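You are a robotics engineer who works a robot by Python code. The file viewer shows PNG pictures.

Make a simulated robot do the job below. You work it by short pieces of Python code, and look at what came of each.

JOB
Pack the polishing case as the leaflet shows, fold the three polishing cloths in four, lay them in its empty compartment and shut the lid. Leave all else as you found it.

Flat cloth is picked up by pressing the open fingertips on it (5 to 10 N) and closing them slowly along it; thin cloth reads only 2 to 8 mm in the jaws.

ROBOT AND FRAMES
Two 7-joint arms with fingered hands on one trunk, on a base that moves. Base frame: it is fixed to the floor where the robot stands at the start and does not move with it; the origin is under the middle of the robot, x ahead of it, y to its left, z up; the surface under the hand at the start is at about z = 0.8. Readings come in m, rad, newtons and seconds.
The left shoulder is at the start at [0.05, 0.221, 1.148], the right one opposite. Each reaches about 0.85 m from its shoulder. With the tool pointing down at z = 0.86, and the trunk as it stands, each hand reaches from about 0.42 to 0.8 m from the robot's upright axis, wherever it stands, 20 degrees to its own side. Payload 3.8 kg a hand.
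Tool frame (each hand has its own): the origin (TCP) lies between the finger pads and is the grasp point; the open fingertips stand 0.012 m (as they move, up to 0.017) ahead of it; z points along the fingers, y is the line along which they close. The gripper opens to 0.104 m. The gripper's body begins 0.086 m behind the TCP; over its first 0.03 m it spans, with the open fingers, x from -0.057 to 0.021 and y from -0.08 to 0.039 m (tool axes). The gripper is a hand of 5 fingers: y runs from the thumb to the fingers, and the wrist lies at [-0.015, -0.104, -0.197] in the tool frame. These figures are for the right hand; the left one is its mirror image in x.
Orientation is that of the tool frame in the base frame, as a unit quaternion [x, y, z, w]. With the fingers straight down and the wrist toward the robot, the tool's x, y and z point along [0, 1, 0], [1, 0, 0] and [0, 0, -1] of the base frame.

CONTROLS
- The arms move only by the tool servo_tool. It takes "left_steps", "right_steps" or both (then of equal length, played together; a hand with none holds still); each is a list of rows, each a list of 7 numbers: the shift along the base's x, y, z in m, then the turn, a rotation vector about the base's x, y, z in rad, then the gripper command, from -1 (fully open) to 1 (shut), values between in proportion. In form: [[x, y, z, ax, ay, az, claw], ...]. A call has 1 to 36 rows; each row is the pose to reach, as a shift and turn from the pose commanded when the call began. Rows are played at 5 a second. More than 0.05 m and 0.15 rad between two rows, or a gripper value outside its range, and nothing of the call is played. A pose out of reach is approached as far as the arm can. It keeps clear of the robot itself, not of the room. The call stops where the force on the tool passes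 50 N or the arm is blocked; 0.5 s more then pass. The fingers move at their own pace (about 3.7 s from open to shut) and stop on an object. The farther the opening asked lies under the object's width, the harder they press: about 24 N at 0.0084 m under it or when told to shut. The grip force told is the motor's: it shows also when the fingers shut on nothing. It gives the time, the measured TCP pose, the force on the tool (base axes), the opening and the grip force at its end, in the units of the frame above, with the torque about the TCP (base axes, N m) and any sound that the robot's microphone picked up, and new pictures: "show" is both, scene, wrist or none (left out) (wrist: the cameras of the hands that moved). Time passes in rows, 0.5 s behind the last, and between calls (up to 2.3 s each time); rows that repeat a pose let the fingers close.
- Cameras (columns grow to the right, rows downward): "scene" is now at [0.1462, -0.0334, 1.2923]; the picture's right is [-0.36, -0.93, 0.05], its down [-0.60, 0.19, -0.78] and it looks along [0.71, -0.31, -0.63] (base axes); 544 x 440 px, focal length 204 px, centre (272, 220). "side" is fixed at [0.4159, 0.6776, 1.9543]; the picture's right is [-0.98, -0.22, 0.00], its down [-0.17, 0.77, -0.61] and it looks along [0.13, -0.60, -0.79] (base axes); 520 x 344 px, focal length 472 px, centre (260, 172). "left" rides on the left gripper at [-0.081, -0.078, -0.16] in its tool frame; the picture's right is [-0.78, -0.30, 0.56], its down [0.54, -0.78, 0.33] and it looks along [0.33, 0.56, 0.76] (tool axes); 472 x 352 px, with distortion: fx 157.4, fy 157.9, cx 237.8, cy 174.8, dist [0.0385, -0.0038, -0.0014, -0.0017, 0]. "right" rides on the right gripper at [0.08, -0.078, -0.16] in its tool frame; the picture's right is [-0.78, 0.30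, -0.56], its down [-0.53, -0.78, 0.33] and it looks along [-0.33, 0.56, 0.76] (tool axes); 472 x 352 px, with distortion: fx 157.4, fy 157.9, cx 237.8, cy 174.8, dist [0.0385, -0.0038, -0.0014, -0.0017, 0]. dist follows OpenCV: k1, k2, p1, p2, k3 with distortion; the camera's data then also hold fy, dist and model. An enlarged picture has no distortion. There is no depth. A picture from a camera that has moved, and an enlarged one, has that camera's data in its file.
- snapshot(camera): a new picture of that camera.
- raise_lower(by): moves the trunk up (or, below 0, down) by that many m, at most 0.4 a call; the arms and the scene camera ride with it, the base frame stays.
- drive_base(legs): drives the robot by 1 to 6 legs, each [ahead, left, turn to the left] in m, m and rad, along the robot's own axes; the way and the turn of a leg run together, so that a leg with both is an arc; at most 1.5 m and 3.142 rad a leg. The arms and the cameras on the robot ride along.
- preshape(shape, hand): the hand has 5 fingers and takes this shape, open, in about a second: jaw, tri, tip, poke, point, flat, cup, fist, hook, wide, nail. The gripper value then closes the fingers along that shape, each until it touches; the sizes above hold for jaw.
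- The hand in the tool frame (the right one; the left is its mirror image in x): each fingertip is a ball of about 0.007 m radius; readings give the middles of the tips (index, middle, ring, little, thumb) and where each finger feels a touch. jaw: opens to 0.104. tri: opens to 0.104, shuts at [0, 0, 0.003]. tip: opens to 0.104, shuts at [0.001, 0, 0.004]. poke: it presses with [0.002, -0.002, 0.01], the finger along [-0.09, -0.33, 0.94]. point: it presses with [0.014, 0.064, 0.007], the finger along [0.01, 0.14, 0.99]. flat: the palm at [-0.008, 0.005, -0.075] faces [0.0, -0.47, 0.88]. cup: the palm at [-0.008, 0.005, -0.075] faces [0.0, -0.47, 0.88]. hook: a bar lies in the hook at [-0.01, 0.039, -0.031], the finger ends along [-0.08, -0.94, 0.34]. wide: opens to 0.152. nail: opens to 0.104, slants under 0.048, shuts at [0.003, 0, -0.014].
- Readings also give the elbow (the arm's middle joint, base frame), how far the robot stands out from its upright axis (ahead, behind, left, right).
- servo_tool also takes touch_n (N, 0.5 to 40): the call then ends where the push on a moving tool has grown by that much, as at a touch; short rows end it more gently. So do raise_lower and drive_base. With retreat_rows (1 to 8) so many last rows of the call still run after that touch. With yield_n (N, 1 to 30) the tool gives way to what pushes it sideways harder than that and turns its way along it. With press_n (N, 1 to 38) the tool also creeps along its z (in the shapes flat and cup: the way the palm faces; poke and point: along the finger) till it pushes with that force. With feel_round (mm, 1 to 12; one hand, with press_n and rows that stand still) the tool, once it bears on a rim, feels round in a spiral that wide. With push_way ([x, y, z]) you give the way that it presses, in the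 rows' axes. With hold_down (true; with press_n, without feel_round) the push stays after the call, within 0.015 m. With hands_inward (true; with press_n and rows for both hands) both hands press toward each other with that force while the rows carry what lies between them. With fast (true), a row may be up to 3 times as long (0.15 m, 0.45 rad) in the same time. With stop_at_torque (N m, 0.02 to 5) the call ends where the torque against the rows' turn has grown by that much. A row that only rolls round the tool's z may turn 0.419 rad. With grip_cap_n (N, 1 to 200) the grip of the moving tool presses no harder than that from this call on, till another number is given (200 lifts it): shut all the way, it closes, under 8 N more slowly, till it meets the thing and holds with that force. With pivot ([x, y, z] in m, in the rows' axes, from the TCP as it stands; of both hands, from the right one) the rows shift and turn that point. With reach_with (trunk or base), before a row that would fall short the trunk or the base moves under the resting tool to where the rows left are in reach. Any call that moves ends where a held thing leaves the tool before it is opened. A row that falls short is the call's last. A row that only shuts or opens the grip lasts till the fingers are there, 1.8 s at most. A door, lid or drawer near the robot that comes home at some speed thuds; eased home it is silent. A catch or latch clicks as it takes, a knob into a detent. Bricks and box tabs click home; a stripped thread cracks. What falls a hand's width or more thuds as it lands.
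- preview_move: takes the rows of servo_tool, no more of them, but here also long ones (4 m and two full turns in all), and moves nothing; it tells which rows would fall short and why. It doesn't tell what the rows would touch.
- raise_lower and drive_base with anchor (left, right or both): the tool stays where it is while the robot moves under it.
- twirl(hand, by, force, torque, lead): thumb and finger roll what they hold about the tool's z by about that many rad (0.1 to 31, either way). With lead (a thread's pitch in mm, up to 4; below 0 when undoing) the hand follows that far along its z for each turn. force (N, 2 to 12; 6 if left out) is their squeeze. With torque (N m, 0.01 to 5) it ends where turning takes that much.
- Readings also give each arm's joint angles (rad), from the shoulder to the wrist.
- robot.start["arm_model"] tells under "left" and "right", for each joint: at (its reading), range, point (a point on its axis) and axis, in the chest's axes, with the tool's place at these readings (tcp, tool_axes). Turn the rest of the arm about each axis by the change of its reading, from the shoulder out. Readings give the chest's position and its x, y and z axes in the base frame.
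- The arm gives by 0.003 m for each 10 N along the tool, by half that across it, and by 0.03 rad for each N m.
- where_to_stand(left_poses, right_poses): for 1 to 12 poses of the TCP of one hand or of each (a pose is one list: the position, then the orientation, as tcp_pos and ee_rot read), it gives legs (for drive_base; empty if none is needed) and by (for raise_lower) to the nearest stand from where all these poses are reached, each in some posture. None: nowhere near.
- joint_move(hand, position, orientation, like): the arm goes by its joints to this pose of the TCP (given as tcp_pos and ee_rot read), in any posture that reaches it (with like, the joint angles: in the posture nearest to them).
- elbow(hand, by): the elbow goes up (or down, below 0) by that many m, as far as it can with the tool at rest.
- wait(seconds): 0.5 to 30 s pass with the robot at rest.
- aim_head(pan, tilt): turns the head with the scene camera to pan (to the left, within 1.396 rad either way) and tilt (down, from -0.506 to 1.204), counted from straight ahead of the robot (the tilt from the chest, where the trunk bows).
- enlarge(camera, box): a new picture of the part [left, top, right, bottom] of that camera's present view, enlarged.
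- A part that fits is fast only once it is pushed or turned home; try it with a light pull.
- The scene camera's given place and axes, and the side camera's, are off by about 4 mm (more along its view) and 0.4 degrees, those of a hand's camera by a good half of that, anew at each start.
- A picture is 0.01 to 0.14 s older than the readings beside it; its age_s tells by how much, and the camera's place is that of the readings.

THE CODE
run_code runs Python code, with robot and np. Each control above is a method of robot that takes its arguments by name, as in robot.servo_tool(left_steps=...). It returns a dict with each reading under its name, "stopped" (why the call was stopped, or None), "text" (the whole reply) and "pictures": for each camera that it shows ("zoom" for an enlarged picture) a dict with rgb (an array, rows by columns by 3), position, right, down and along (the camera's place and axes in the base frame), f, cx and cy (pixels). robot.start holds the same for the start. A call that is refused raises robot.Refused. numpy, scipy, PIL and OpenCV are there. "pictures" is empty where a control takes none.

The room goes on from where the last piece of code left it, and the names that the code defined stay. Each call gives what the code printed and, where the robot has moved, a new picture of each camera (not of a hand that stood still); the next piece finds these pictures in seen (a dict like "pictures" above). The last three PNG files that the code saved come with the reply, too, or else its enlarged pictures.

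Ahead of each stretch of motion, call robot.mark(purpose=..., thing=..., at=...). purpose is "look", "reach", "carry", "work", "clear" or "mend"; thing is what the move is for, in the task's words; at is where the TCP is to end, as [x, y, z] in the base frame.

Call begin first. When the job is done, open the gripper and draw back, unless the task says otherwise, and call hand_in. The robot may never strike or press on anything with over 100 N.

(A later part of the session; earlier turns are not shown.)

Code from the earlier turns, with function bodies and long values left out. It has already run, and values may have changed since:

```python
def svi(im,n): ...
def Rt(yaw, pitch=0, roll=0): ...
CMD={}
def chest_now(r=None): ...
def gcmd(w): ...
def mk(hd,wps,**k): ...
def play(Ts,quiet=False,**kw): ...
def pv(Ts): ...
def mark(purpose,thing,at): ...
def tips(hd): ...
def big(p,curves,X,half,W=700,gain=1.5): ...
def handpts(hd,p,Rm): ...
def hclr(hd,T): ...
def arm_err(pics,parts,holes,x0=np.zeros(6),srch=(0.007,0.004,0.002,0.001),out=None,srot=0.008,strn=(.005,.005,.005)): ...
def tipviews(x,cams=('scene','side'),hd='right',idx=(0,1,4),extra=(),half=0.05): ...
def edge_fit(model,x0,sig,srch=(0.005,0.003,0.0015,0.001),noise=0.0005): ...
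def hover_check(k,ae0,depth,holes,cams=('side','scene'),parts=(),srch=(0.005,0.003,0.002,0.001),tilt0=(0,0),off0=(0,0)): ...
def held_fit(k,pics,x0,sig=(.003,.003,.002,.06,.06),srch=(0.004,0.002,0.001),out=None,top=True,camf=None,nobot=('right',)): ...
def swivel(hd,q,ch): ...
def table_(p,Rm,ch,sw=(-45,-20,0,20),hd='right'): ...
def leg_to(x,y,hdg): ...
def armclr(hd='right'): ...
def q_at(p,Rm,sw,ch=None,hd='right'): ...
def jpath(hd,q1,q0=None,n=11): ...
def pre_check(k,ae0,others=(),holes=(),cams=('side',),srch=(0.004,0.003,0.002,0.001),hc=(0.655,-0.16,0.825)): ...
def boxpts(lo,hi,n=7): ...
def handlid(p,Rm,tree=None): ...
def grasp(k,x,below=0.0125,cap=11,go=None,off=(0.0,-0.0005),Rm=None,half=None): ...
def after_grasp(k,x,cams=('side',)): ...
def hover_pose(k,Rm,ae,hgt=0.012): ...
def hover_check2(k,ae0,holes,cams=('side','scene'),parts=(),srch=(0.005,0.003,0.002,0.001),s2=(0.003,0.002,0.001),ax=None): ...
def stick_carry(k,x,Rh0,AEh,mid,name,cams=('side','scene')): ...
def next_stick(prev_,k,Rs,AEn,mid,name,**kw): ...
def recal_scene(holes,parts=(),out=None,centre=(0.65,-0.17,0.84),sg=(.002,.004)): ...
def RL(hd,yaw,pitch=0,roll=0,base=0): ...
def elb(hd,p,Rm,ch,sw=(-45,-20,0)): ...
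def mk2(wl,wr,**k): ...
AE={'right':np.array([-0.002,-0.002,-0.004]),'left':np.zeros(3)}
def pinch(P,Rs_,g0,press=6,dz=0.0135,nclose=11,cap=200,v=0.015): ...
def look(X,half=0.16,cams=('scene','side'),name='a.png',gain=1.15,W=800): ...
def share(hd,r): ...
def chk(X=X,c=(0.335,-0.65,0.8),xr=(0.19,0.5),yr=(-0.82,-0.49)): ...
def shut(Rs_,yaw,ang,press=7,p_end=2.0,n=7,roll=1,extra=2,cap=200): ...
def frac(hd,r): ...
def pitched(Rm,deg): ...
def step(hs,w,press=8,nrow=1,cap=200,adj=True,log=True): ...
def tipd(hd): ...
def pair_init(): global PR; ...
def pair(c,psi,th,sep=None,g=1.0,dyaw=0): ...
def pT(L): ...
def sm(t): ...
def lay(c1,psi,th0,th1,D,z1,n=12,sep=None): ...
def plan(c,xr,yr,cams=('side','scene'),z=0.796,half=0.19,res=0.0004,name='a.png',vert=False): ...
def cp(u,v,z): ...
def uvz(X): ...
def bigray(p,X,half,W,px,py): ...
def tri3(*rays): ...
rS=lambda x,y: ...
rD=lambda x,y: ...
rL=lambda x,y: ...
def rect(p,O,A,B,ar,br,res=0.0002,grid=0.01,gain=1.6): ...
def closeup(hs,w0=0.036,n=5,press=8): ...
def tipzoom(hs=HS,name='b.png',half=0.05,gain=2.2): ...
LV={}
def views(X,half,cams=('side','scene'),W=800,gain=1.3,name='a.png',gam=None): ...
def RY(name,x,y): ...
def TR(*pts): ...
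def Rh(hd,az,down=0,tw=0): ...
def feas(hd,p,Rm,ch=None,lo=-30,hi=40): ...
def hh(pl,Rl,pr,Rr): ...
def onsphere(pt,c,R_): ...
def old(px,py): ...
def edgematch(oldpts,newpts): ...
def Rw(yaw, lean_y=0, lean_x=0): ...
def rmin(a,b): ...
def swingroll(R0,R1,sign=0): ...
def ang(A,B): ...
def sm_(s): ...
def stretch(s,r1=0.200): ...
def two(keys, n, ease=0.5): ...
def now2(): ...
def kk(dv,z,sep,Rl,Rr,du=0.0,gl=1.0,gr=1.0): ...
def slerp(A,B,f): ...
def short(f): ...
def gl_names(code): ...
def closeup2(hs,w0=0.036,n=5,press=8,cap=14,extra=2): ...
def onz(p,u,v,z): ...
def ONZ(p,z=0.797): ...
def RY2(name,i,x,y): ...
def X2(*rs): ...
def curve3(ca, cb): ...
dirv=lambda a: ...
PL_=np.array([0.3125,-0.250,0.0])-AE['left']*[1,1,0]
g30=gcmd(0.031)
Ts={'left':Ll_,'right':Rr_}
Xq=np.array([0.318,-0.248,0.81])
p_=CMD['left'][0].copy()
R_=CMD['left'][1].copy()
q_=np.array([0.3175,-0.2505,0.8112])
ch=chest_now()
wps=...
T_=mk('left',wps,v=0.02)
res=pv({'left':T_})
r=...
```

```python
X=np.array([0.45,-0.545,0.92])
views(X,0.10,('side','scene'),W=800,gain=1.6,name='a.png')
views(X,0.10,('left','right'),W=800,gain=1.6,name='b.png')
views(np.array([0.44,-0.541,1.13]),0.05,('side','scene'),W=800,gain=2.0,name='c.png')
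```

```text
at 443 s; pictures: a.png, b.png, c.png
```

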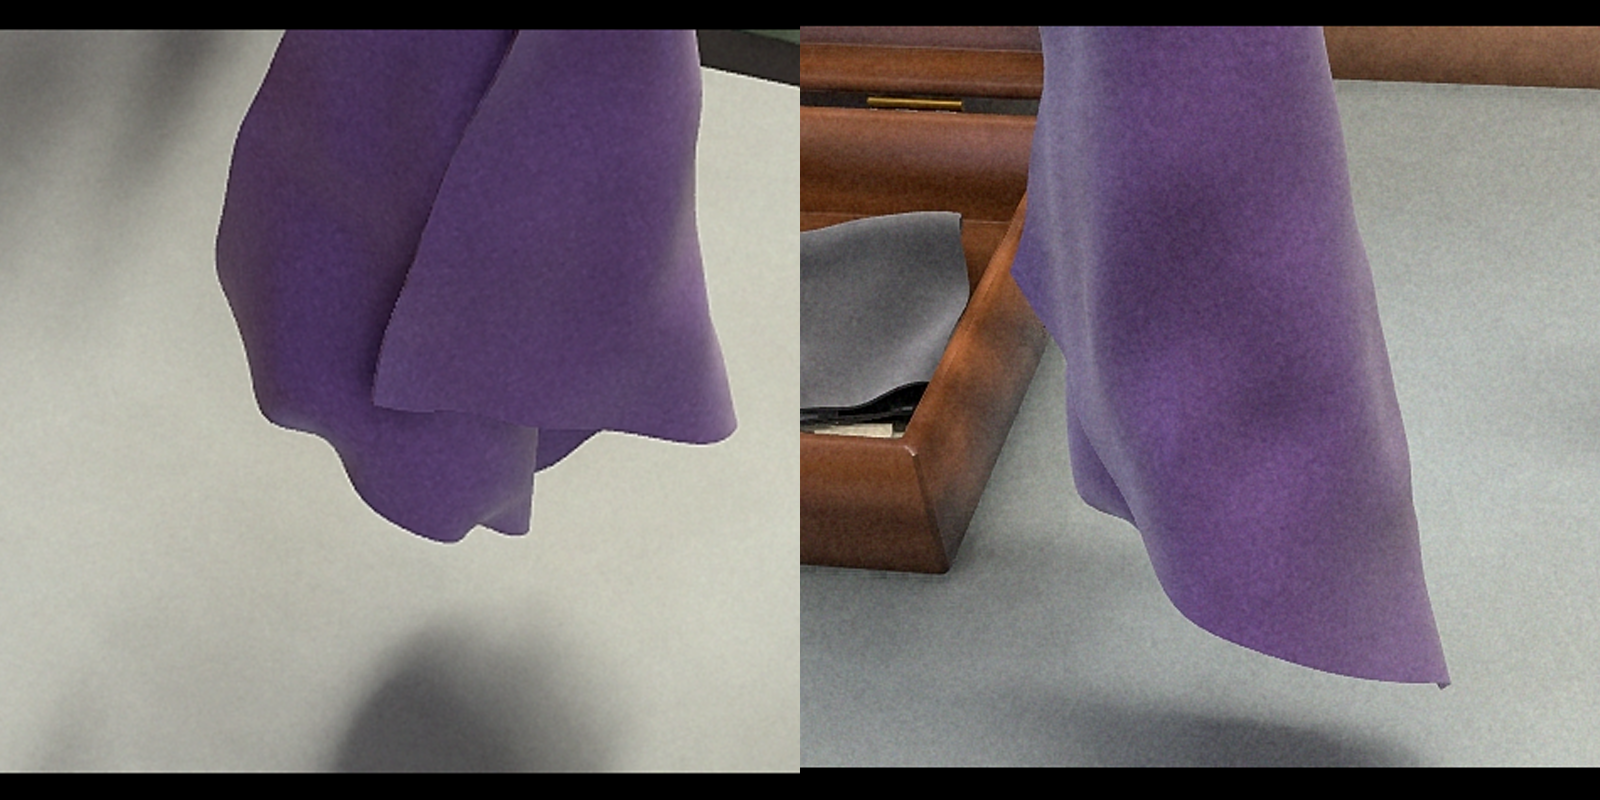

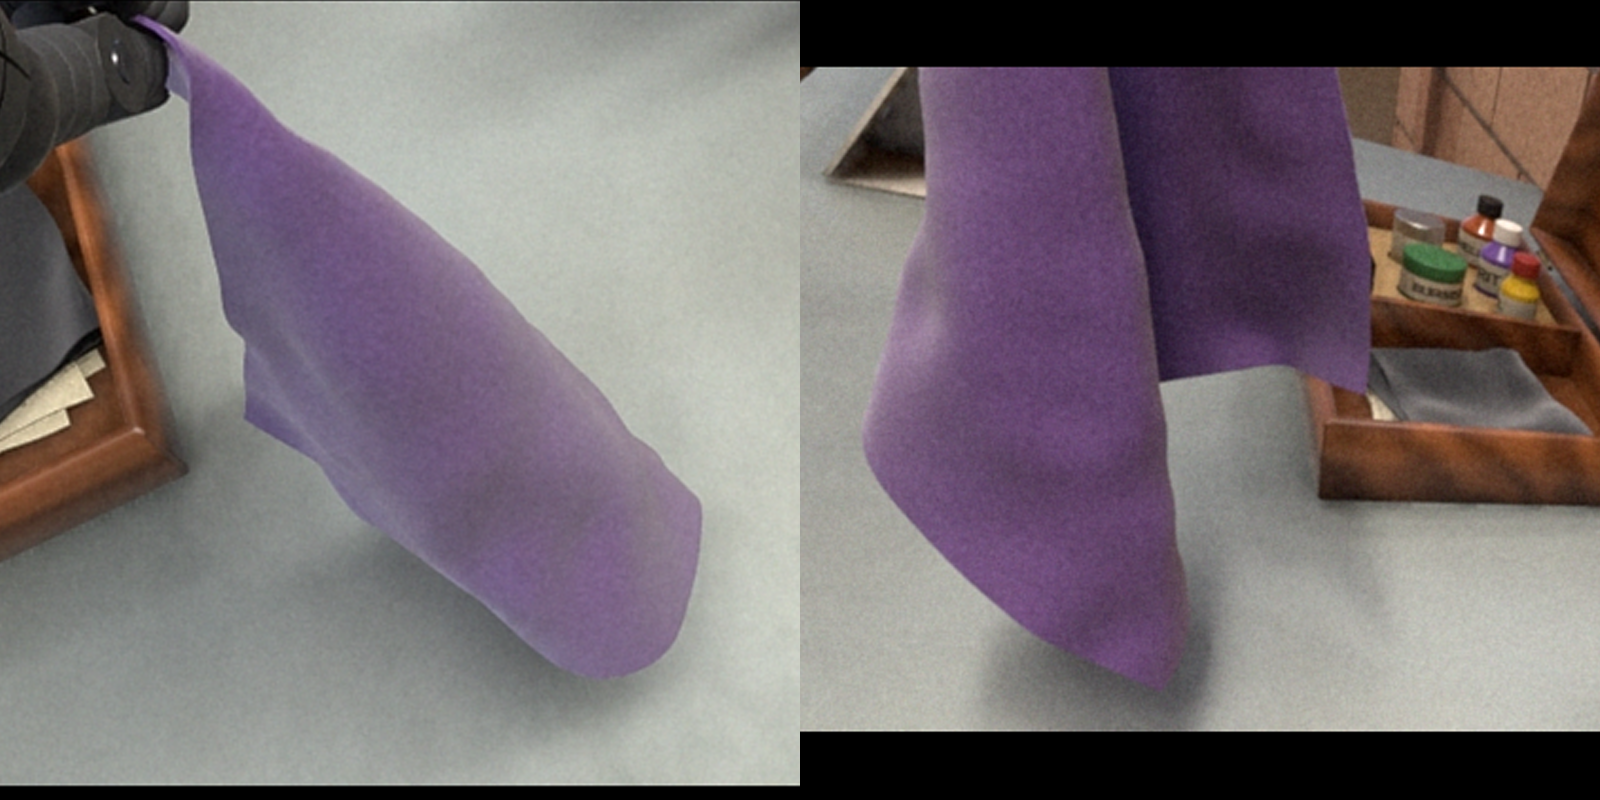

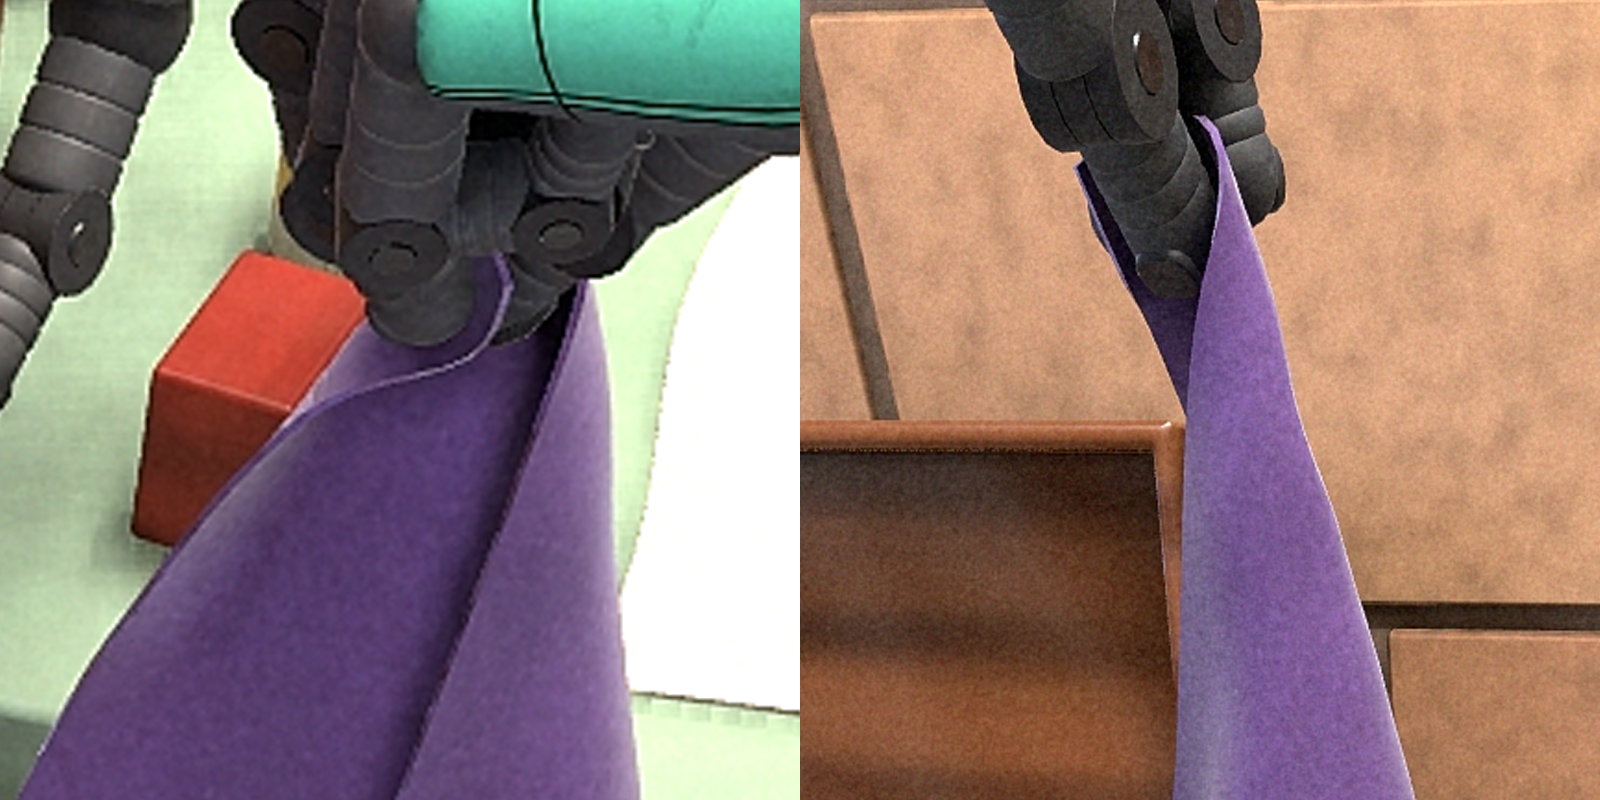

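```python
for c_ in [(217,255),(265,420),(225,290),(250,370)]:
    print(c_,TR(('b',1367,392),('a',)+c_))
print('corner1',TR(('a',375,403),('a',1013,268),('b',246,418)))
print('bottom',TR(('a',1443,688),('b',1163,690)))
e2=curve3(('b',1,[(1337,70),(1352,150),(1365,230),(1370,300),(1367,392),(1335,380),(1300,366),(1260,368),(1210,376),(1165,382)]),('a',0,[(280,30),(265,85),(238,135),(217,255),(240,330),(258,400),(272,424),(325,437),(360,495),(410,528),(455,543)]))
```

```text
(217, 255) (array([ 0.5018, -0.5673,  0.9391]), np.float64(0.0008))
(265, 420) (array([ 0.4963, -0.5366,  0.9191]), np.float64(0.014))
(225, 290) (array([ 0.5009, -0.5607,  0.9348]), np.float64(0.0021))
(250, 370) (array([ 0.498 , -0.5459,  0.9251]), np.float64(0.0095))
corner1 (array([ 0.4552, -0.5015,  0.9558]), np.float64(0.0012))
bottom (array([ 0.43  , -0.6083,  0.8322]), np.float64(0.0011))
(1337, 70) [ 0.491 -0.528  1.041] 0.0001
(1352, 150) [ 0.493 -0.548  1.021] 0.0001
(1365, 230) [ 0.495 -0.565  1.001] 0.0
(1370, 300) [ 0.501 -0.56   0.973] 0.0001
(1367, 392) [ 0.502 -0.566  0.938] 0.0
(1335, 380) [ 0.494 -0.55   0.934] 0.0003
(1300, 366) [ 0.486 -0.531  0.929] 0.0002
(1260, 368) [ 0.473 -0.524  0.923] 0.0005
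(1210, 376) [ 0.457 -0.516  0.914] 0.0003
(1165, 382) [ 0.442 -0.512  0.908] 0.0004
len 0.21051299464974804
at 443 s; pictures: none, as the robot has not moved
```

```python
RG=Rt(23,0,86); Gp=np.array([0.494,-0.547,0.953])
Gt=Gp-0.004*RG[:,2]+0.003*RG[:,1]-AE['right']; pre=Gt-0.055*RG[:,2]
print(Gt,pre,feas('right',Gt,RG,chest_now(),-25,50))
g30=gcmd(0.03)
T_=mk('right',[(np.array([0.54,-0.68,0.965]),slerp(CMD['right'][1],RG,0.75),g30),(pre,RG,g30)],v=0.02,w=0.1)
res=pv({'right':T_+[(Gt-0.025*RG[:,2],RG,g30),(Gt,RG,g30)]}); print(len(T_),res)
print(min(hh(CMD['left'][0],CMD['left'][1],t[0],t[1]) for t in T_))
if 'every row' in res:
    mark('reach','purple polishing cloth: the adjacent hanging corner',Gt)
    r=play({'right':T_})
    print(tips('right')[[0,1,4]])
    X=np.array([0.50,-0.565,0.95])
    views(X,0.06,('side','scene'),W=800,gain=1.7,name='a.png')
    views(X,0.06,('left','right'),W=800,gain=1.7,name='b.png')
```

```text
[ 0.5003 -0.5475  0.9573] [ 0.5218 -0.598   0.9611] m0.41 at sw 27 (-115..51) q[2.0, 0.4, -2.1, 1.3, -2.4, -0.7, -0.6]
17 every row is in reach
0.1935528678503116
t 446.9 stopped: None
  right [ 0.5223 -0.5976  0.9608] ypr [22.8  0.3 85.8] F [-2.5, -0.5, -0.6] w 0.0316 gf 0.0 q [1.33, 0.45, -1.01, 1.14, 2.44, -0.88, 0.14] elb [0.196, -0.9401, 0.9448]
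  | right joints allow a turn about the tool's z of: [1.396, -0.873]
[[ 0.5417 -0.5851  0.9686]
 [ 0.5412 -0.5867  0.9509]
 [ 0.5006 -0.6049  0.9616]]
at 447 s; pictures: scene, right, side, a.png, b.png
```

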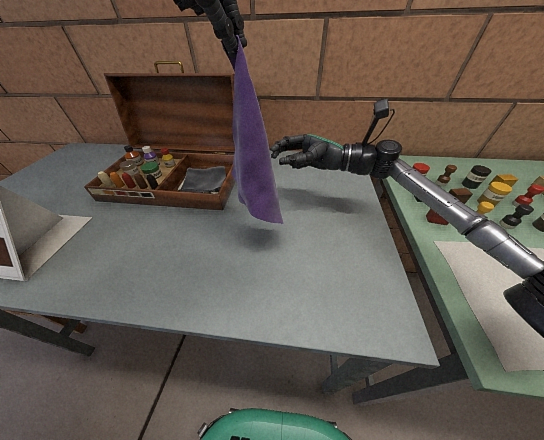

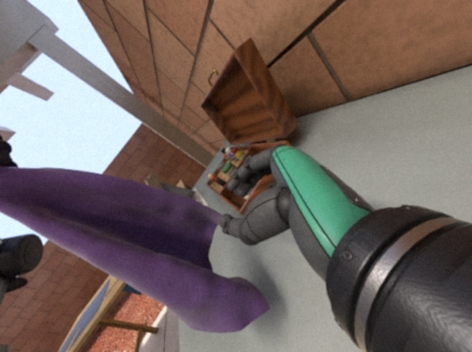

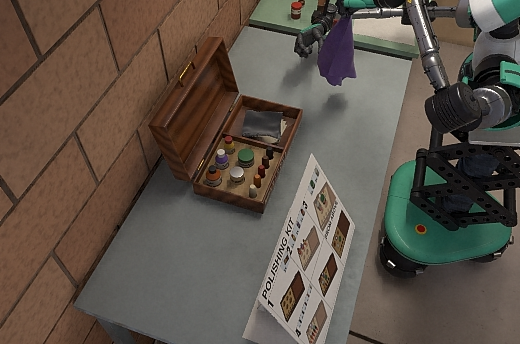

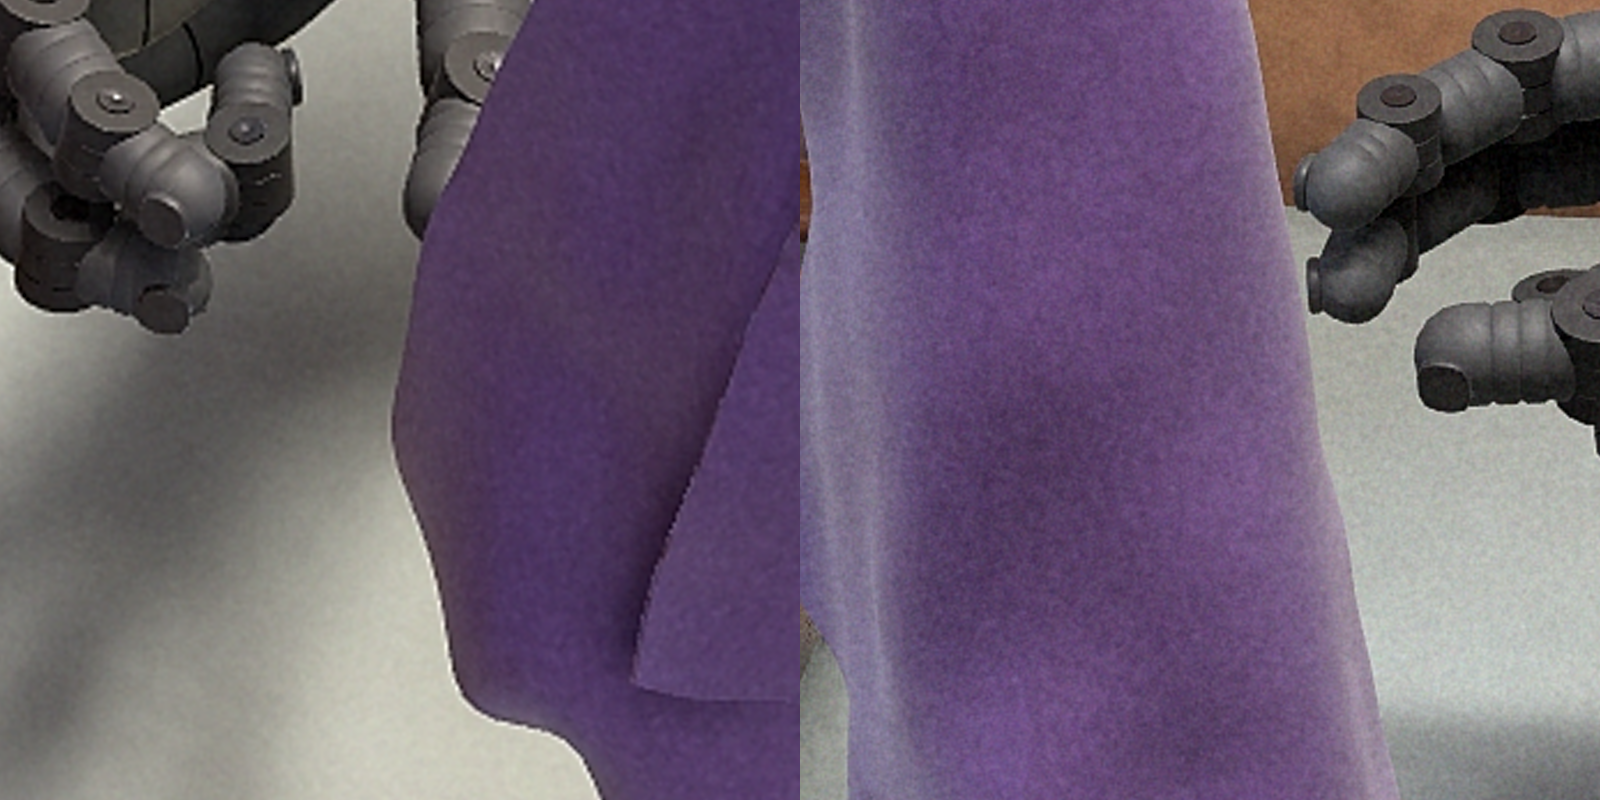

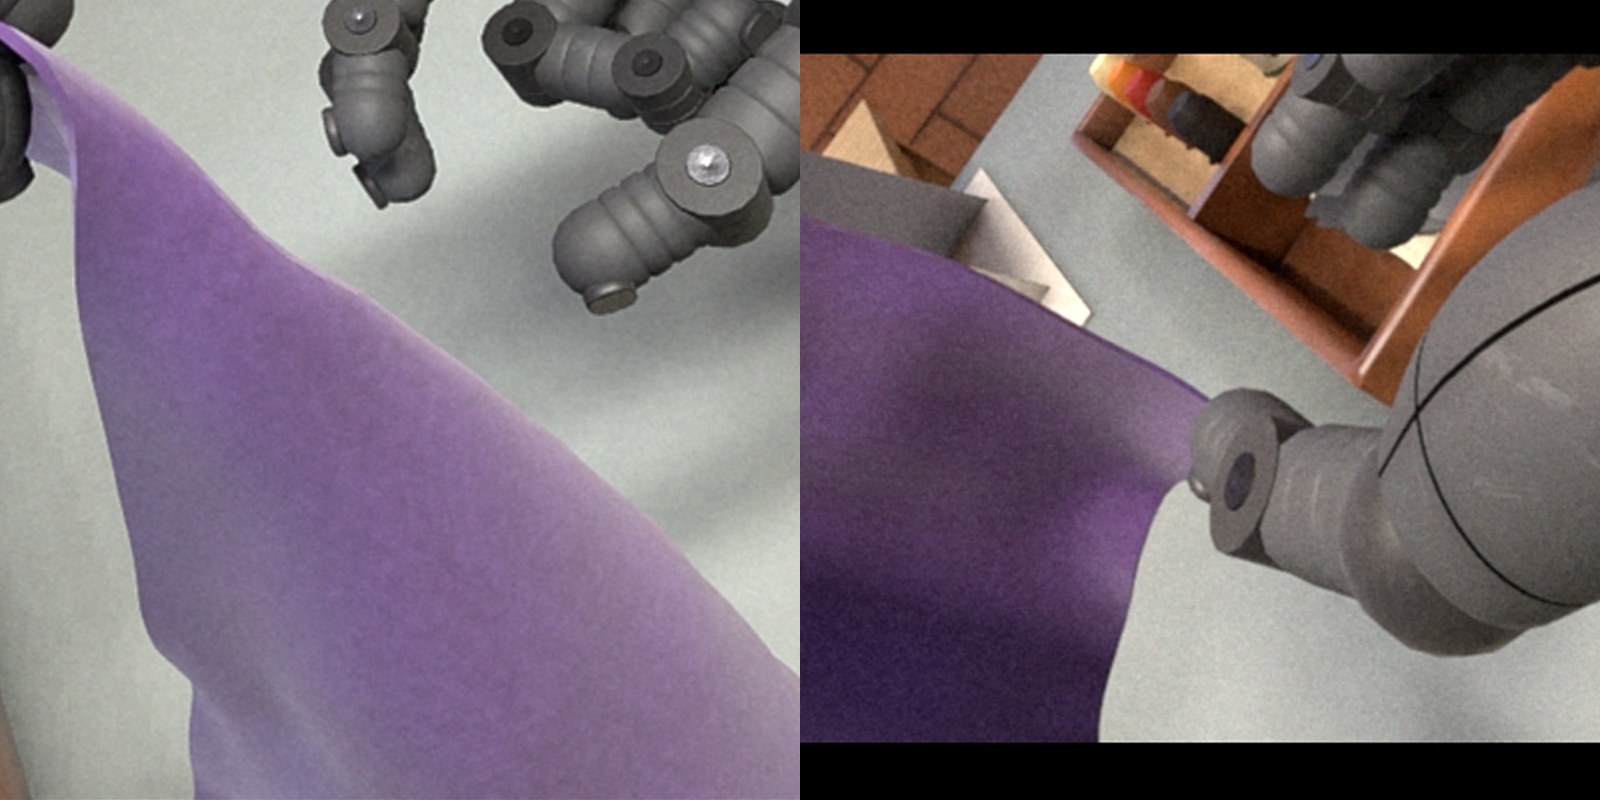

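```python
o_prev=np.array([0.5295,-0.7697,0.9806])+AE['right']+Rt(44.8,24.8,20)@np.array([0.08,-0.078,-0.16])
def cross_curve(o,P,name,i,pts):
    pb=np.array(pts,float); s=np.r_[0,np.cumsum(np.linalg.norm(np.diff(pb,axis=0),axis=1))]
    q=np.c_[np.interp(np.linspace(0,s[-1],80),s,pb[:,0]),np.interp(np.linspace(0,s[-1],80),s,pb[:,1])]
    d=(P-o)/np.linalg.norm(P-o)
    return min((X2((o,d),RY2(name,i,*t))+(t,) for t in q),key=lambda z:z[1])
for P in e2[:5]:
    print(np.round(P,3),cross_curve(o_prev,P,'b',1,[(800,215),(900,245),(1000,285),(1100,330),(1160,365),(1210,400),(1260,435)]))
for P in e2[5:]:
    print(np.round(P,3),cross_curve(o_prev,P,'b',1,[(1230,470),(1188,480),(1165,495),(1145,540),(1125,610),(1105,690),(1098,740)]))
z_,X_,h_,W_=LV['b',1]
svi(big(z_,[np.array(e2)],X_,h_,W=800,gain=1.7),'c.png')
```

```text
[ 0.491 -0.528  1.041] (array([ 0.4927, -0.5176,  1.0258]), np.float64(0.012601594353297203), array([800., 215.]))
[ 0.493 -0.548  1.021] (array([ 0.4933, -0.5454,  1.0189]), np.float64(0.001686351512512277), array([800., 215.]))
[ 0.495 -0.565  1.001] (array([ 0.4978, -0.5558,  0.9977]), np.float64(0.00011999756856488519), array([935.7828, 259.3131]))
[ 0.501 -0.56   0.973] (array([ 0.5009, -0.5593,  0.9732]), np.float64(7.758743201364572e-05), array([1079.1301,  320.6085]))
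[ 0.502 -0.566  0.938] (array([ 0.5003, -0.5697,  0.9404]), np.float64(0.0001254251148633916), array([1254.6771,  431.274 ]))
[ 0.494 -0.55   0.934] (array([ 0.4785, -0.608 ,  0.9659]), np.float64(3.534525364740896e-05), array([1133.7706,  579.303 ]))
[ 0.486 -0.531  0.929] (array([ 0.4821, -0.5472,  0.9375]), np.float64(4.581029804514845e-05), array([1165.4701,  494.6934]))
[ 0.473 -0.524  0.923] (array([ 0.4701, -0.5413,  0.9325]), np.float64(3.1836152680658763e-07), array([1140.5648,  555.5233]))
[ 0.457 -0.516  0.914] (array([ 0.4542, -0.535 ,  0.9244]), np.float64(5.709419254095353e-05), array([1117.7475,  639.01  ]))
[ 0.442 -0.512  0.908] (array([ 0.441 , -0.5249,  0.9152]), np.float64(3.5028188488672354e-05), array([1103.7149,  699.1793]))
Traceback (most recent call last):
  File "code209", line 12, in <module>
    svi(big(z_,[np.array(e2)],X_,h_,W=800,gain=1.7),'c.png')
        ~~~^^^^^^^^^^^^^^^^^^^^^^^^^^^^^^^^^^^^^^^^
  File "code28", line 10, in big
    for cv,col in curves:
        ^^^^^^
ValueError: too many values to unpack (expected 2)
at 447 s; pictures: none, as the robot has not moved
```

```python
RG=Rt(31,0,86); Gp=np.array([0.490,-0.549,0.958])
Gt=Gp-0.004*RG[:,2]+0.003*RG[:,1]-AE['right']
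p_,R_=CMD['right'][0].copy(),CMD['right'][1].copy()
T_=[(p_+(Gt-p_)*f_,slerp(R_,RG,min(1,f_*1.5)),g30) for f_ in (0.12,0.33,0.58,0.80,0.94,1.0)]+[(Gt,RG,g_) for g_ in (g30,0.7,1.0,1.0,1.0,1.0)]
res=pv({'right':T_}); print(res)
if 'every row' in res:
    r=play({'right':T_},grip_cap_n=10)
    print(tipd('right'),tips('right')[[0,1,4]])
    X=np.array([0.495,-0.555,0.955])
    views(X,0.05,('side','right'),W=800,gain=1.7,name='a.png')
```

```text
every row is in reach
t 451.7 stopped: None
  right [ 0.4968 -0.5487  0.9621] ypr [30.9  0.3 85.8] F [-2.3, -0.4, 0.4] w 0.0 gf 9.7 q [1.35, 0.34, -1.02, 1.09, 2.43, -0.96, 0.13] elb [0.21, -0.9099, 0.9439]
  | right joints allow a turn about the tool's z of: [1.396, -0.698]
[0.0139 0.015 ] [[ 0.4962 -0.5435  0.9693]
 [ 0.4964 -0.5432  0.95  ]
 [ 0.487  -0.5487  0.9603]]
at 452 s; pictures: scene, right, side, a.png
```

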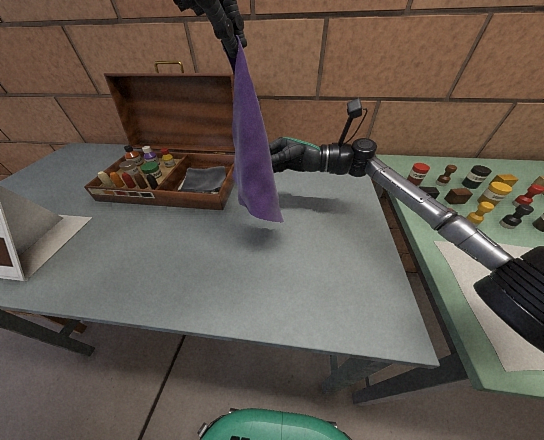

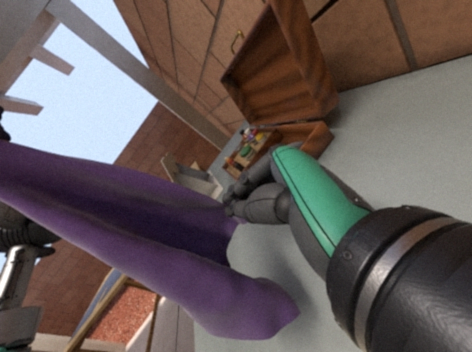

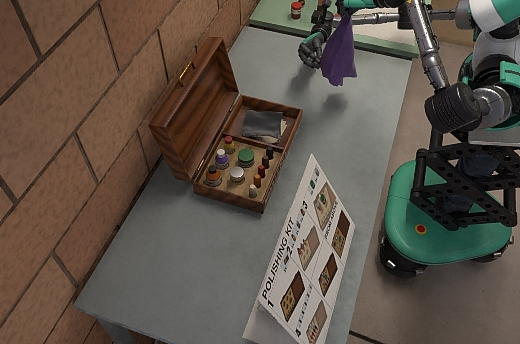

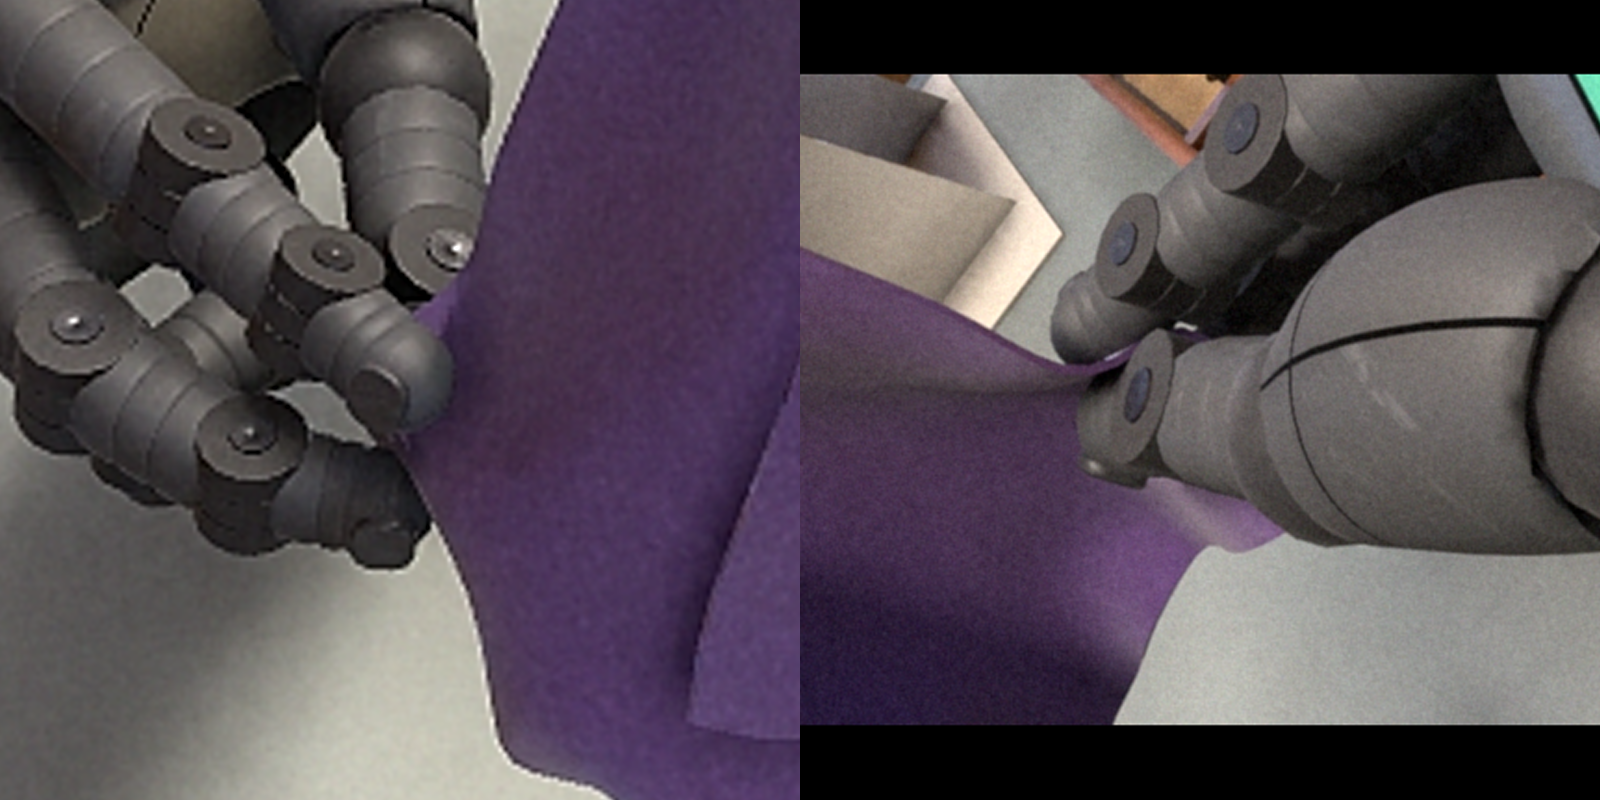

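```python
ch=chest_now()
for P in [(0.335,-0.56,1.05),(0.32,-0.72,0.93),(0.33,-0.635,0.825)]:
    for a_ in [(-96,0,35),(-110,0,45),(-110,15,40),(-110,25,30)]:
        print(P,a_,feas('left',np.array(P),Rt(*a_),ch,-50,70))
for P,a_ in [((0.54,-0.585,1.055),(72,12,0)),((0.53,-0.75,0.93),(72,5,0)),((0.545,-0.66,0.823),(72,-22,0)),((0.545,-0.66,0.823),(65,-20,-5))]:
    print(P,a_,feas('right',np.array(P),Rt(*a_),ch,-25,50))
```

```text
(0.335, -0.56, 1.05) (-96, 0, 35) m0.20 at sw -50 (-63..24) q[1.3, 0.5, -0.4, 2.3, 1.3, -1.8, -0.5]
(0.335, -0.56, 1.05) (-110, 0, 45) m0.16 at sw -44 (-76..17) q[1.2, 0.7, -0.3, 2.4, 1.5, -1.5, -0.8]
(0.335, -0.56, 1.05) (-110, 15, 40) m0.20 at sw -46 (-88..13) q[1.0, 0.8, -0.2, 2.3, 1.6, -1.3, -0.8]
(0.335, -0.56, 1.05) (-110, 25, 30) m0.31 at sw -49 (-95..13) q[1.0, 0.7, -0.2, 2.2, 1.8, -1.3, -0.8]
(0.32, -0.72, 0.93) (-96, 0, 35) m0.30 at sw -49 (-96..68) q[1.1, 0.2, -0.9, 2.2, 0.7, -1.6, -0.4]
(0.32, -0.72, 0.93) (-110, 0, 45) m0.23 at sw -50 (-101..68) q[1.0, 0.3, -0.8, 2.3, 0.8, -1.4, -0.7]
(0.32, -0.72, 0.93) (-110, 15, 40) m0.24 at sw -49 (-104..70) q[0.9, 0.4, -0.8, 2.3, 0.9, -1.2, -0.7]
(0.32, -0.72, 0.93) (-110, 25, 30) m0.33 at sw -50 (-105..24) q[0.9, 0.4, -0.7, 2.2, 1.2, -1.1, -0.7]
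(0.33, -0.635, 0.825) (-96, 0, 35) m0.15 at sw -48 (-113..56) q[0.7, 0.6, -0.8, 2.4, 0.7, -1.3, -0.6]
(0.33, -0.635, 0.825) (-110, 0, 45) m0.14 at sw -48 (-114..45) q[0.6, 0.6, -0.7, 2.4, 0.8, -1.1, -1.0]
(0.33, -0.635, 0.825) (-110, 15, 40) m0.21 at sw -50 (-111..36) q[0.5, 0.6, -0.5, 2.3, 1.1, -1.0, -1.1]
(0.33, -0.635, 0.825) (-110, 25, 30) m0.33 at sw -49 (-112..13) q[0.5, 0.6, -0.5, 2.2, 1.4, -1.0, -1.2]
(0.54, -0.585, 1.055) (72, 12, 0) m0.64 at sw 0 (-110..32) q[2.1, 0.2, -1.5, 0.9, 2.2, -1.2, -0.7]
(0.53, -0.75, 0.93) (72, 5, 0) m0.77 at sw -8 (-110..35) q[1.8, 0.6, -1.4, 1.1, 2.1, -1.2, -0.9]
(0.545, -0.66, 0.823) (72, -22, 0) m0.42 at sw -1 (-112..58) q[1.8, 0.0, -1.6, 0.6, 1.7, -1.4, -0.8]
(0.545, -0.66, 0.823) (65, -20, -5) m0.55 at sw 2 (-106..58) q[1.8, 0.2, -1.6, 0.9, 1.7, -1.2, -0.6]
at 452 s; pictures: none, as the robot has not moved
```

```python
k0=now2(); RL1=Rt(-106,12,32); RR1=Rt(72,12,0); pR1=np.array([0.535,-0.575,1.058])
fl,swl,phl=swingroll(k0[1],RL1); fr,swr,phr=swingroll(k0[4],RR1); print(swl,phl,swr,phr)
d0=k0[0]-k0[3]; el0=np.arctan2(d0[2],np.hypot(d0[0],d0[1])); r0=np.linalg.norm(d0); az0=np.arctan2(d0[1],d0[0])%(2*np.pi)
print(np.degrees(el0),r0,np.degrees(az0))
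Ll_=[];Rr_=[]; n_=28
for i in range(1,n_+1):
    s_=i/n_; e_=sm_(s_)*0.6+s_*0.4
    pr=k0[3]+(pR1-k0[3])*np.array([e_,e_,1-(1-e_)**1.5])
    el=el0*(1-e_); az=az0+(np.radians(174)-az0)*e_; rr_=r0+(0.206-r0)*e_-0.008*np.sin(np.pi*e_)
    pl=pr+rr_*np.array([np.cos(el)*np.cos(az),np.cos(el)*np.sin(az),np.sin(el)])
    Ll_.append((pl,fl(e_),1.0)); Rr_.append((pr,fr(e_),1.0))
Ts={'left':Ll_,'right':Rr_}
hm_=min(hh(a[0],a[1],b[0],b[1]) for a,b in zip(Ll_,Rr_)); print(hm_,max(t[0][2] for t in Ll_),Ll_[-1][0])
res=pv(Ts); print(res)
if 'every row' in res and hm_>0.03:
    mark('work','purple polishing cloth: spread it by two corners',Ll_[-1][0])
    r=play(Ts,grip_cap_n=10)
    X=np.array([0.43,-0.565,0.94])
    views(X,0.19,('side','scene'),W=800,gain=1.5,name='a.png')
    views(X,0.19,('left','right'),W=800,gain=1.5,name='b.png')
```

```text
43.55944062616864 83.97233149342117 39.30807223967576 -82.82915436566651
73.83349521254682 0.20586143083852887 171.09238736066513
0.09998468873202984 1.1628665232664204 [ 0.3301 -0.5535  1.058 ]
every row is in reach
t 457.8 stopped: None
  left [ 0.3309 -0.5542  1.0578] ypr [-105.5  -12.3   32. ] F [4.5, -1.1, -0.3] w 0.0 gf 9.8 q [2.18, 1.24, -1.44, 2.26, 2.14, -0.85, -0.85] elb [0.1319, -0.1191, 1.1061]
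  right [ 0.5348 -0.5745  1.0582] ypr [ 71.7 -12.1   0.2] F [-4.7, 0.5, -0.4] w 0.0 gf 10.0 q [1.92, 0.19, -1.14, 0.92, 1.86, -1.27, -0.6] elb [0.2421, -0.869, 1.102]
  | left joints allow a turn about the tool's z of: [2.793, -0.698]
  | right joints allow a turn about the tool's z of: [2.269, -0.349]
at 458 s; pictures: scene, right, left, side, a.png, b.png
```

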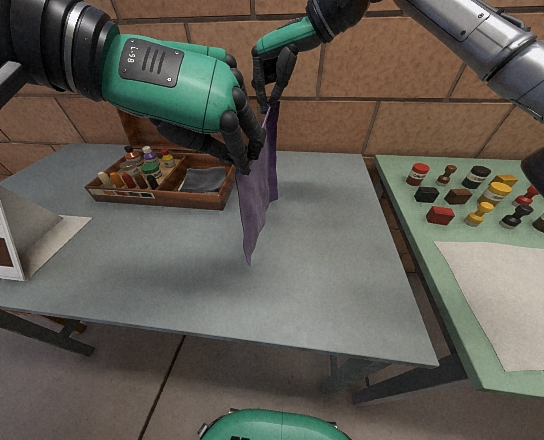

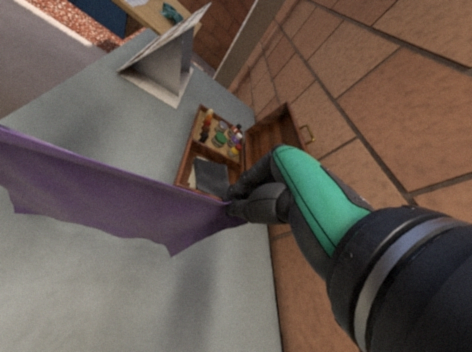

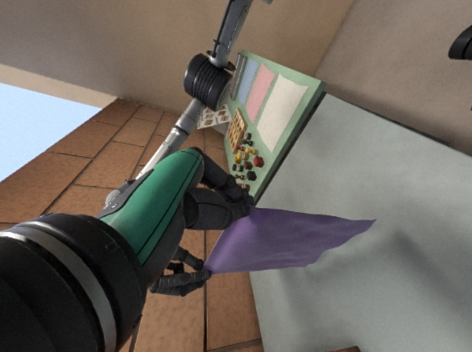

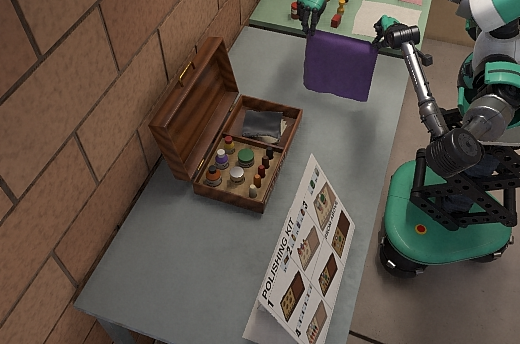

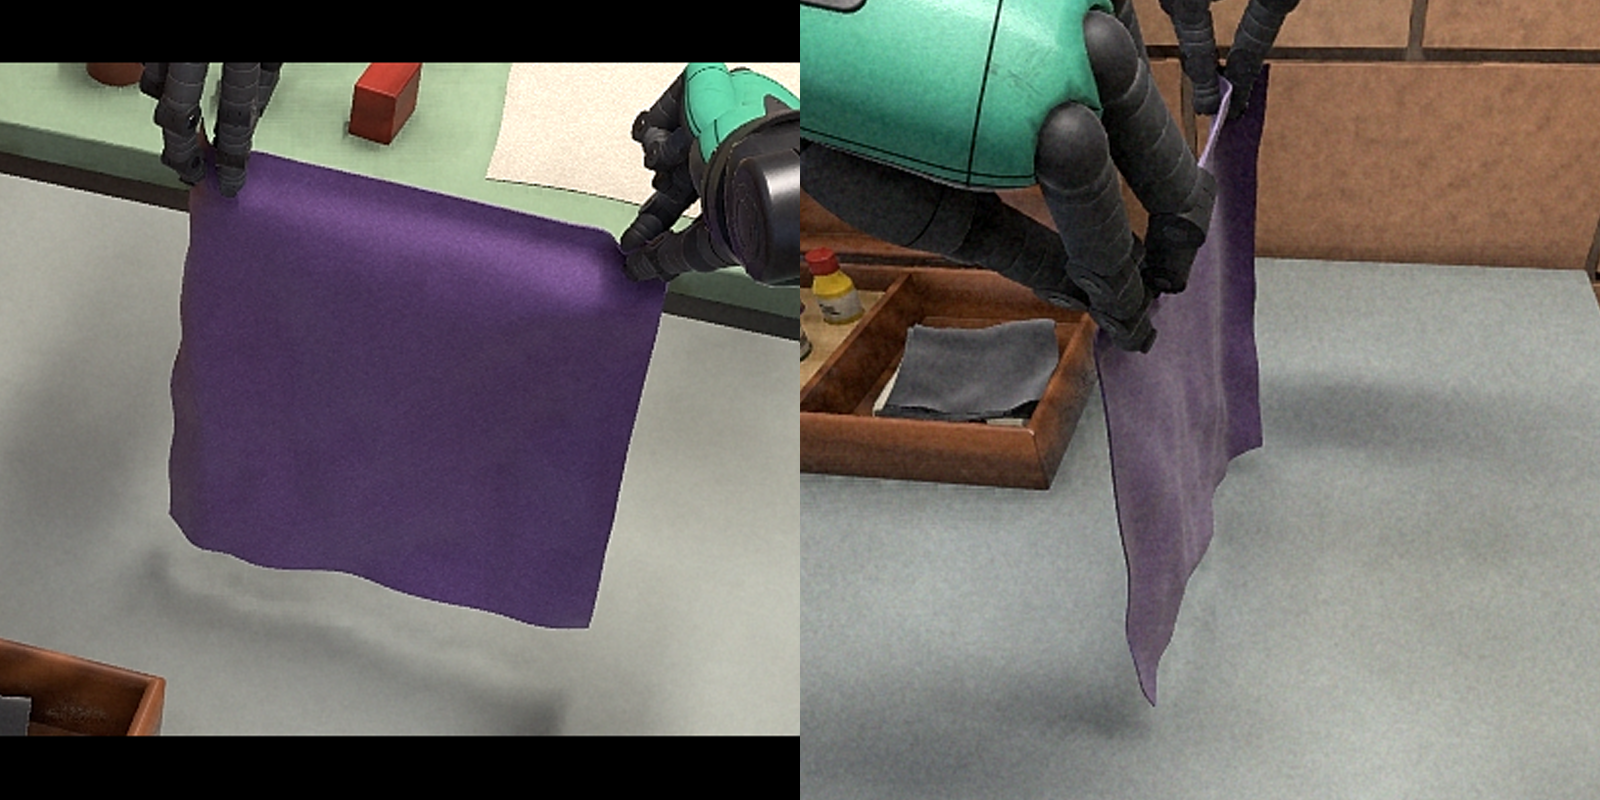

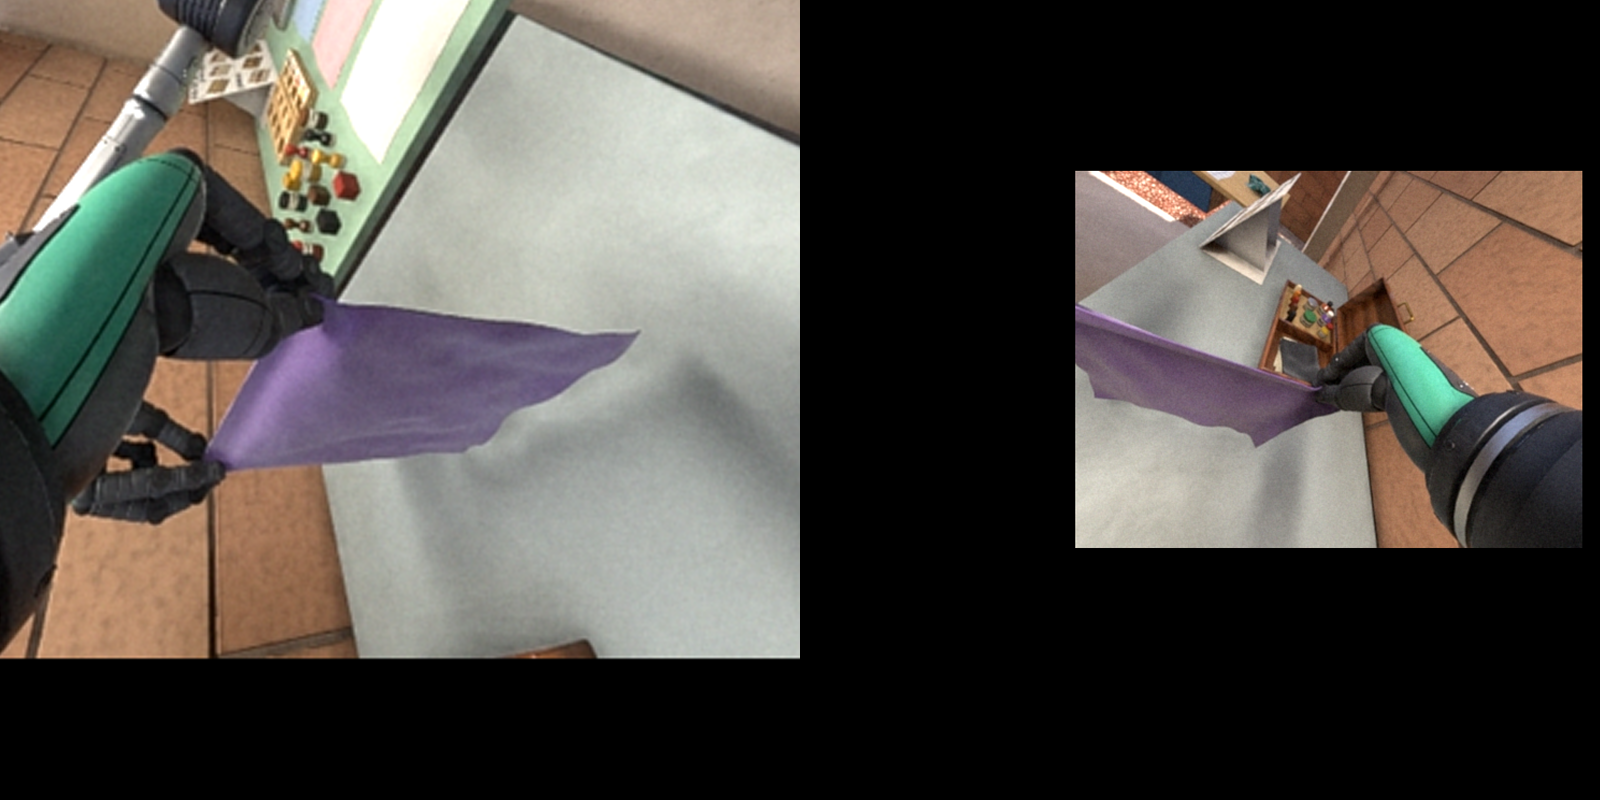

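```python
print('near',TR(('a',588,628),('a',1153,706),('b',640,331)))
print('far',TR(('a',170,513),('a',1262,446),('b',1256,446)))
print('bend',TR(('a',195,545),('a',1228,462)))
print(tips('left')[[0,1,4]],tips('right')[[0,1,4]])
views(np.array([0.535,-0.578,1.045]),0.045,('side','scene'),W=800,gain=2.0,name='a.png')
views(np.array([0.535,-0.578,1.045]),0.045,('right','left'),W=800,gain=2.0,name='b.png')
views(np.array([0.331,-0.554,1.05]),0.04,('side','left'),W=800,gain=2.0,name='c.png')
```

```text
near (array([ 0.3164, -0.5403,  0.833 ]), np.float64(0.002))
far (array([ 0.5428, -0.5967,  0.8162]), np.float64(0.0026))
bend (array([ 0.5235, -0.5732,  0.8171]), np.float64(0.0006))
[[ 0.3242 -0.5549  1.0495]
 [ 0.3394 -0.5571  1.0591]
 [ 0.3359 -0.5509  1.0538]] [[ 0.5286 -0.5693  1.0545]
 [ 0.5471 -0.5746  1.053 ]
 [ 0.5354 -0.5813  1.052 ]]
at 458 s; pictures: a.png, b.png, c.png
```

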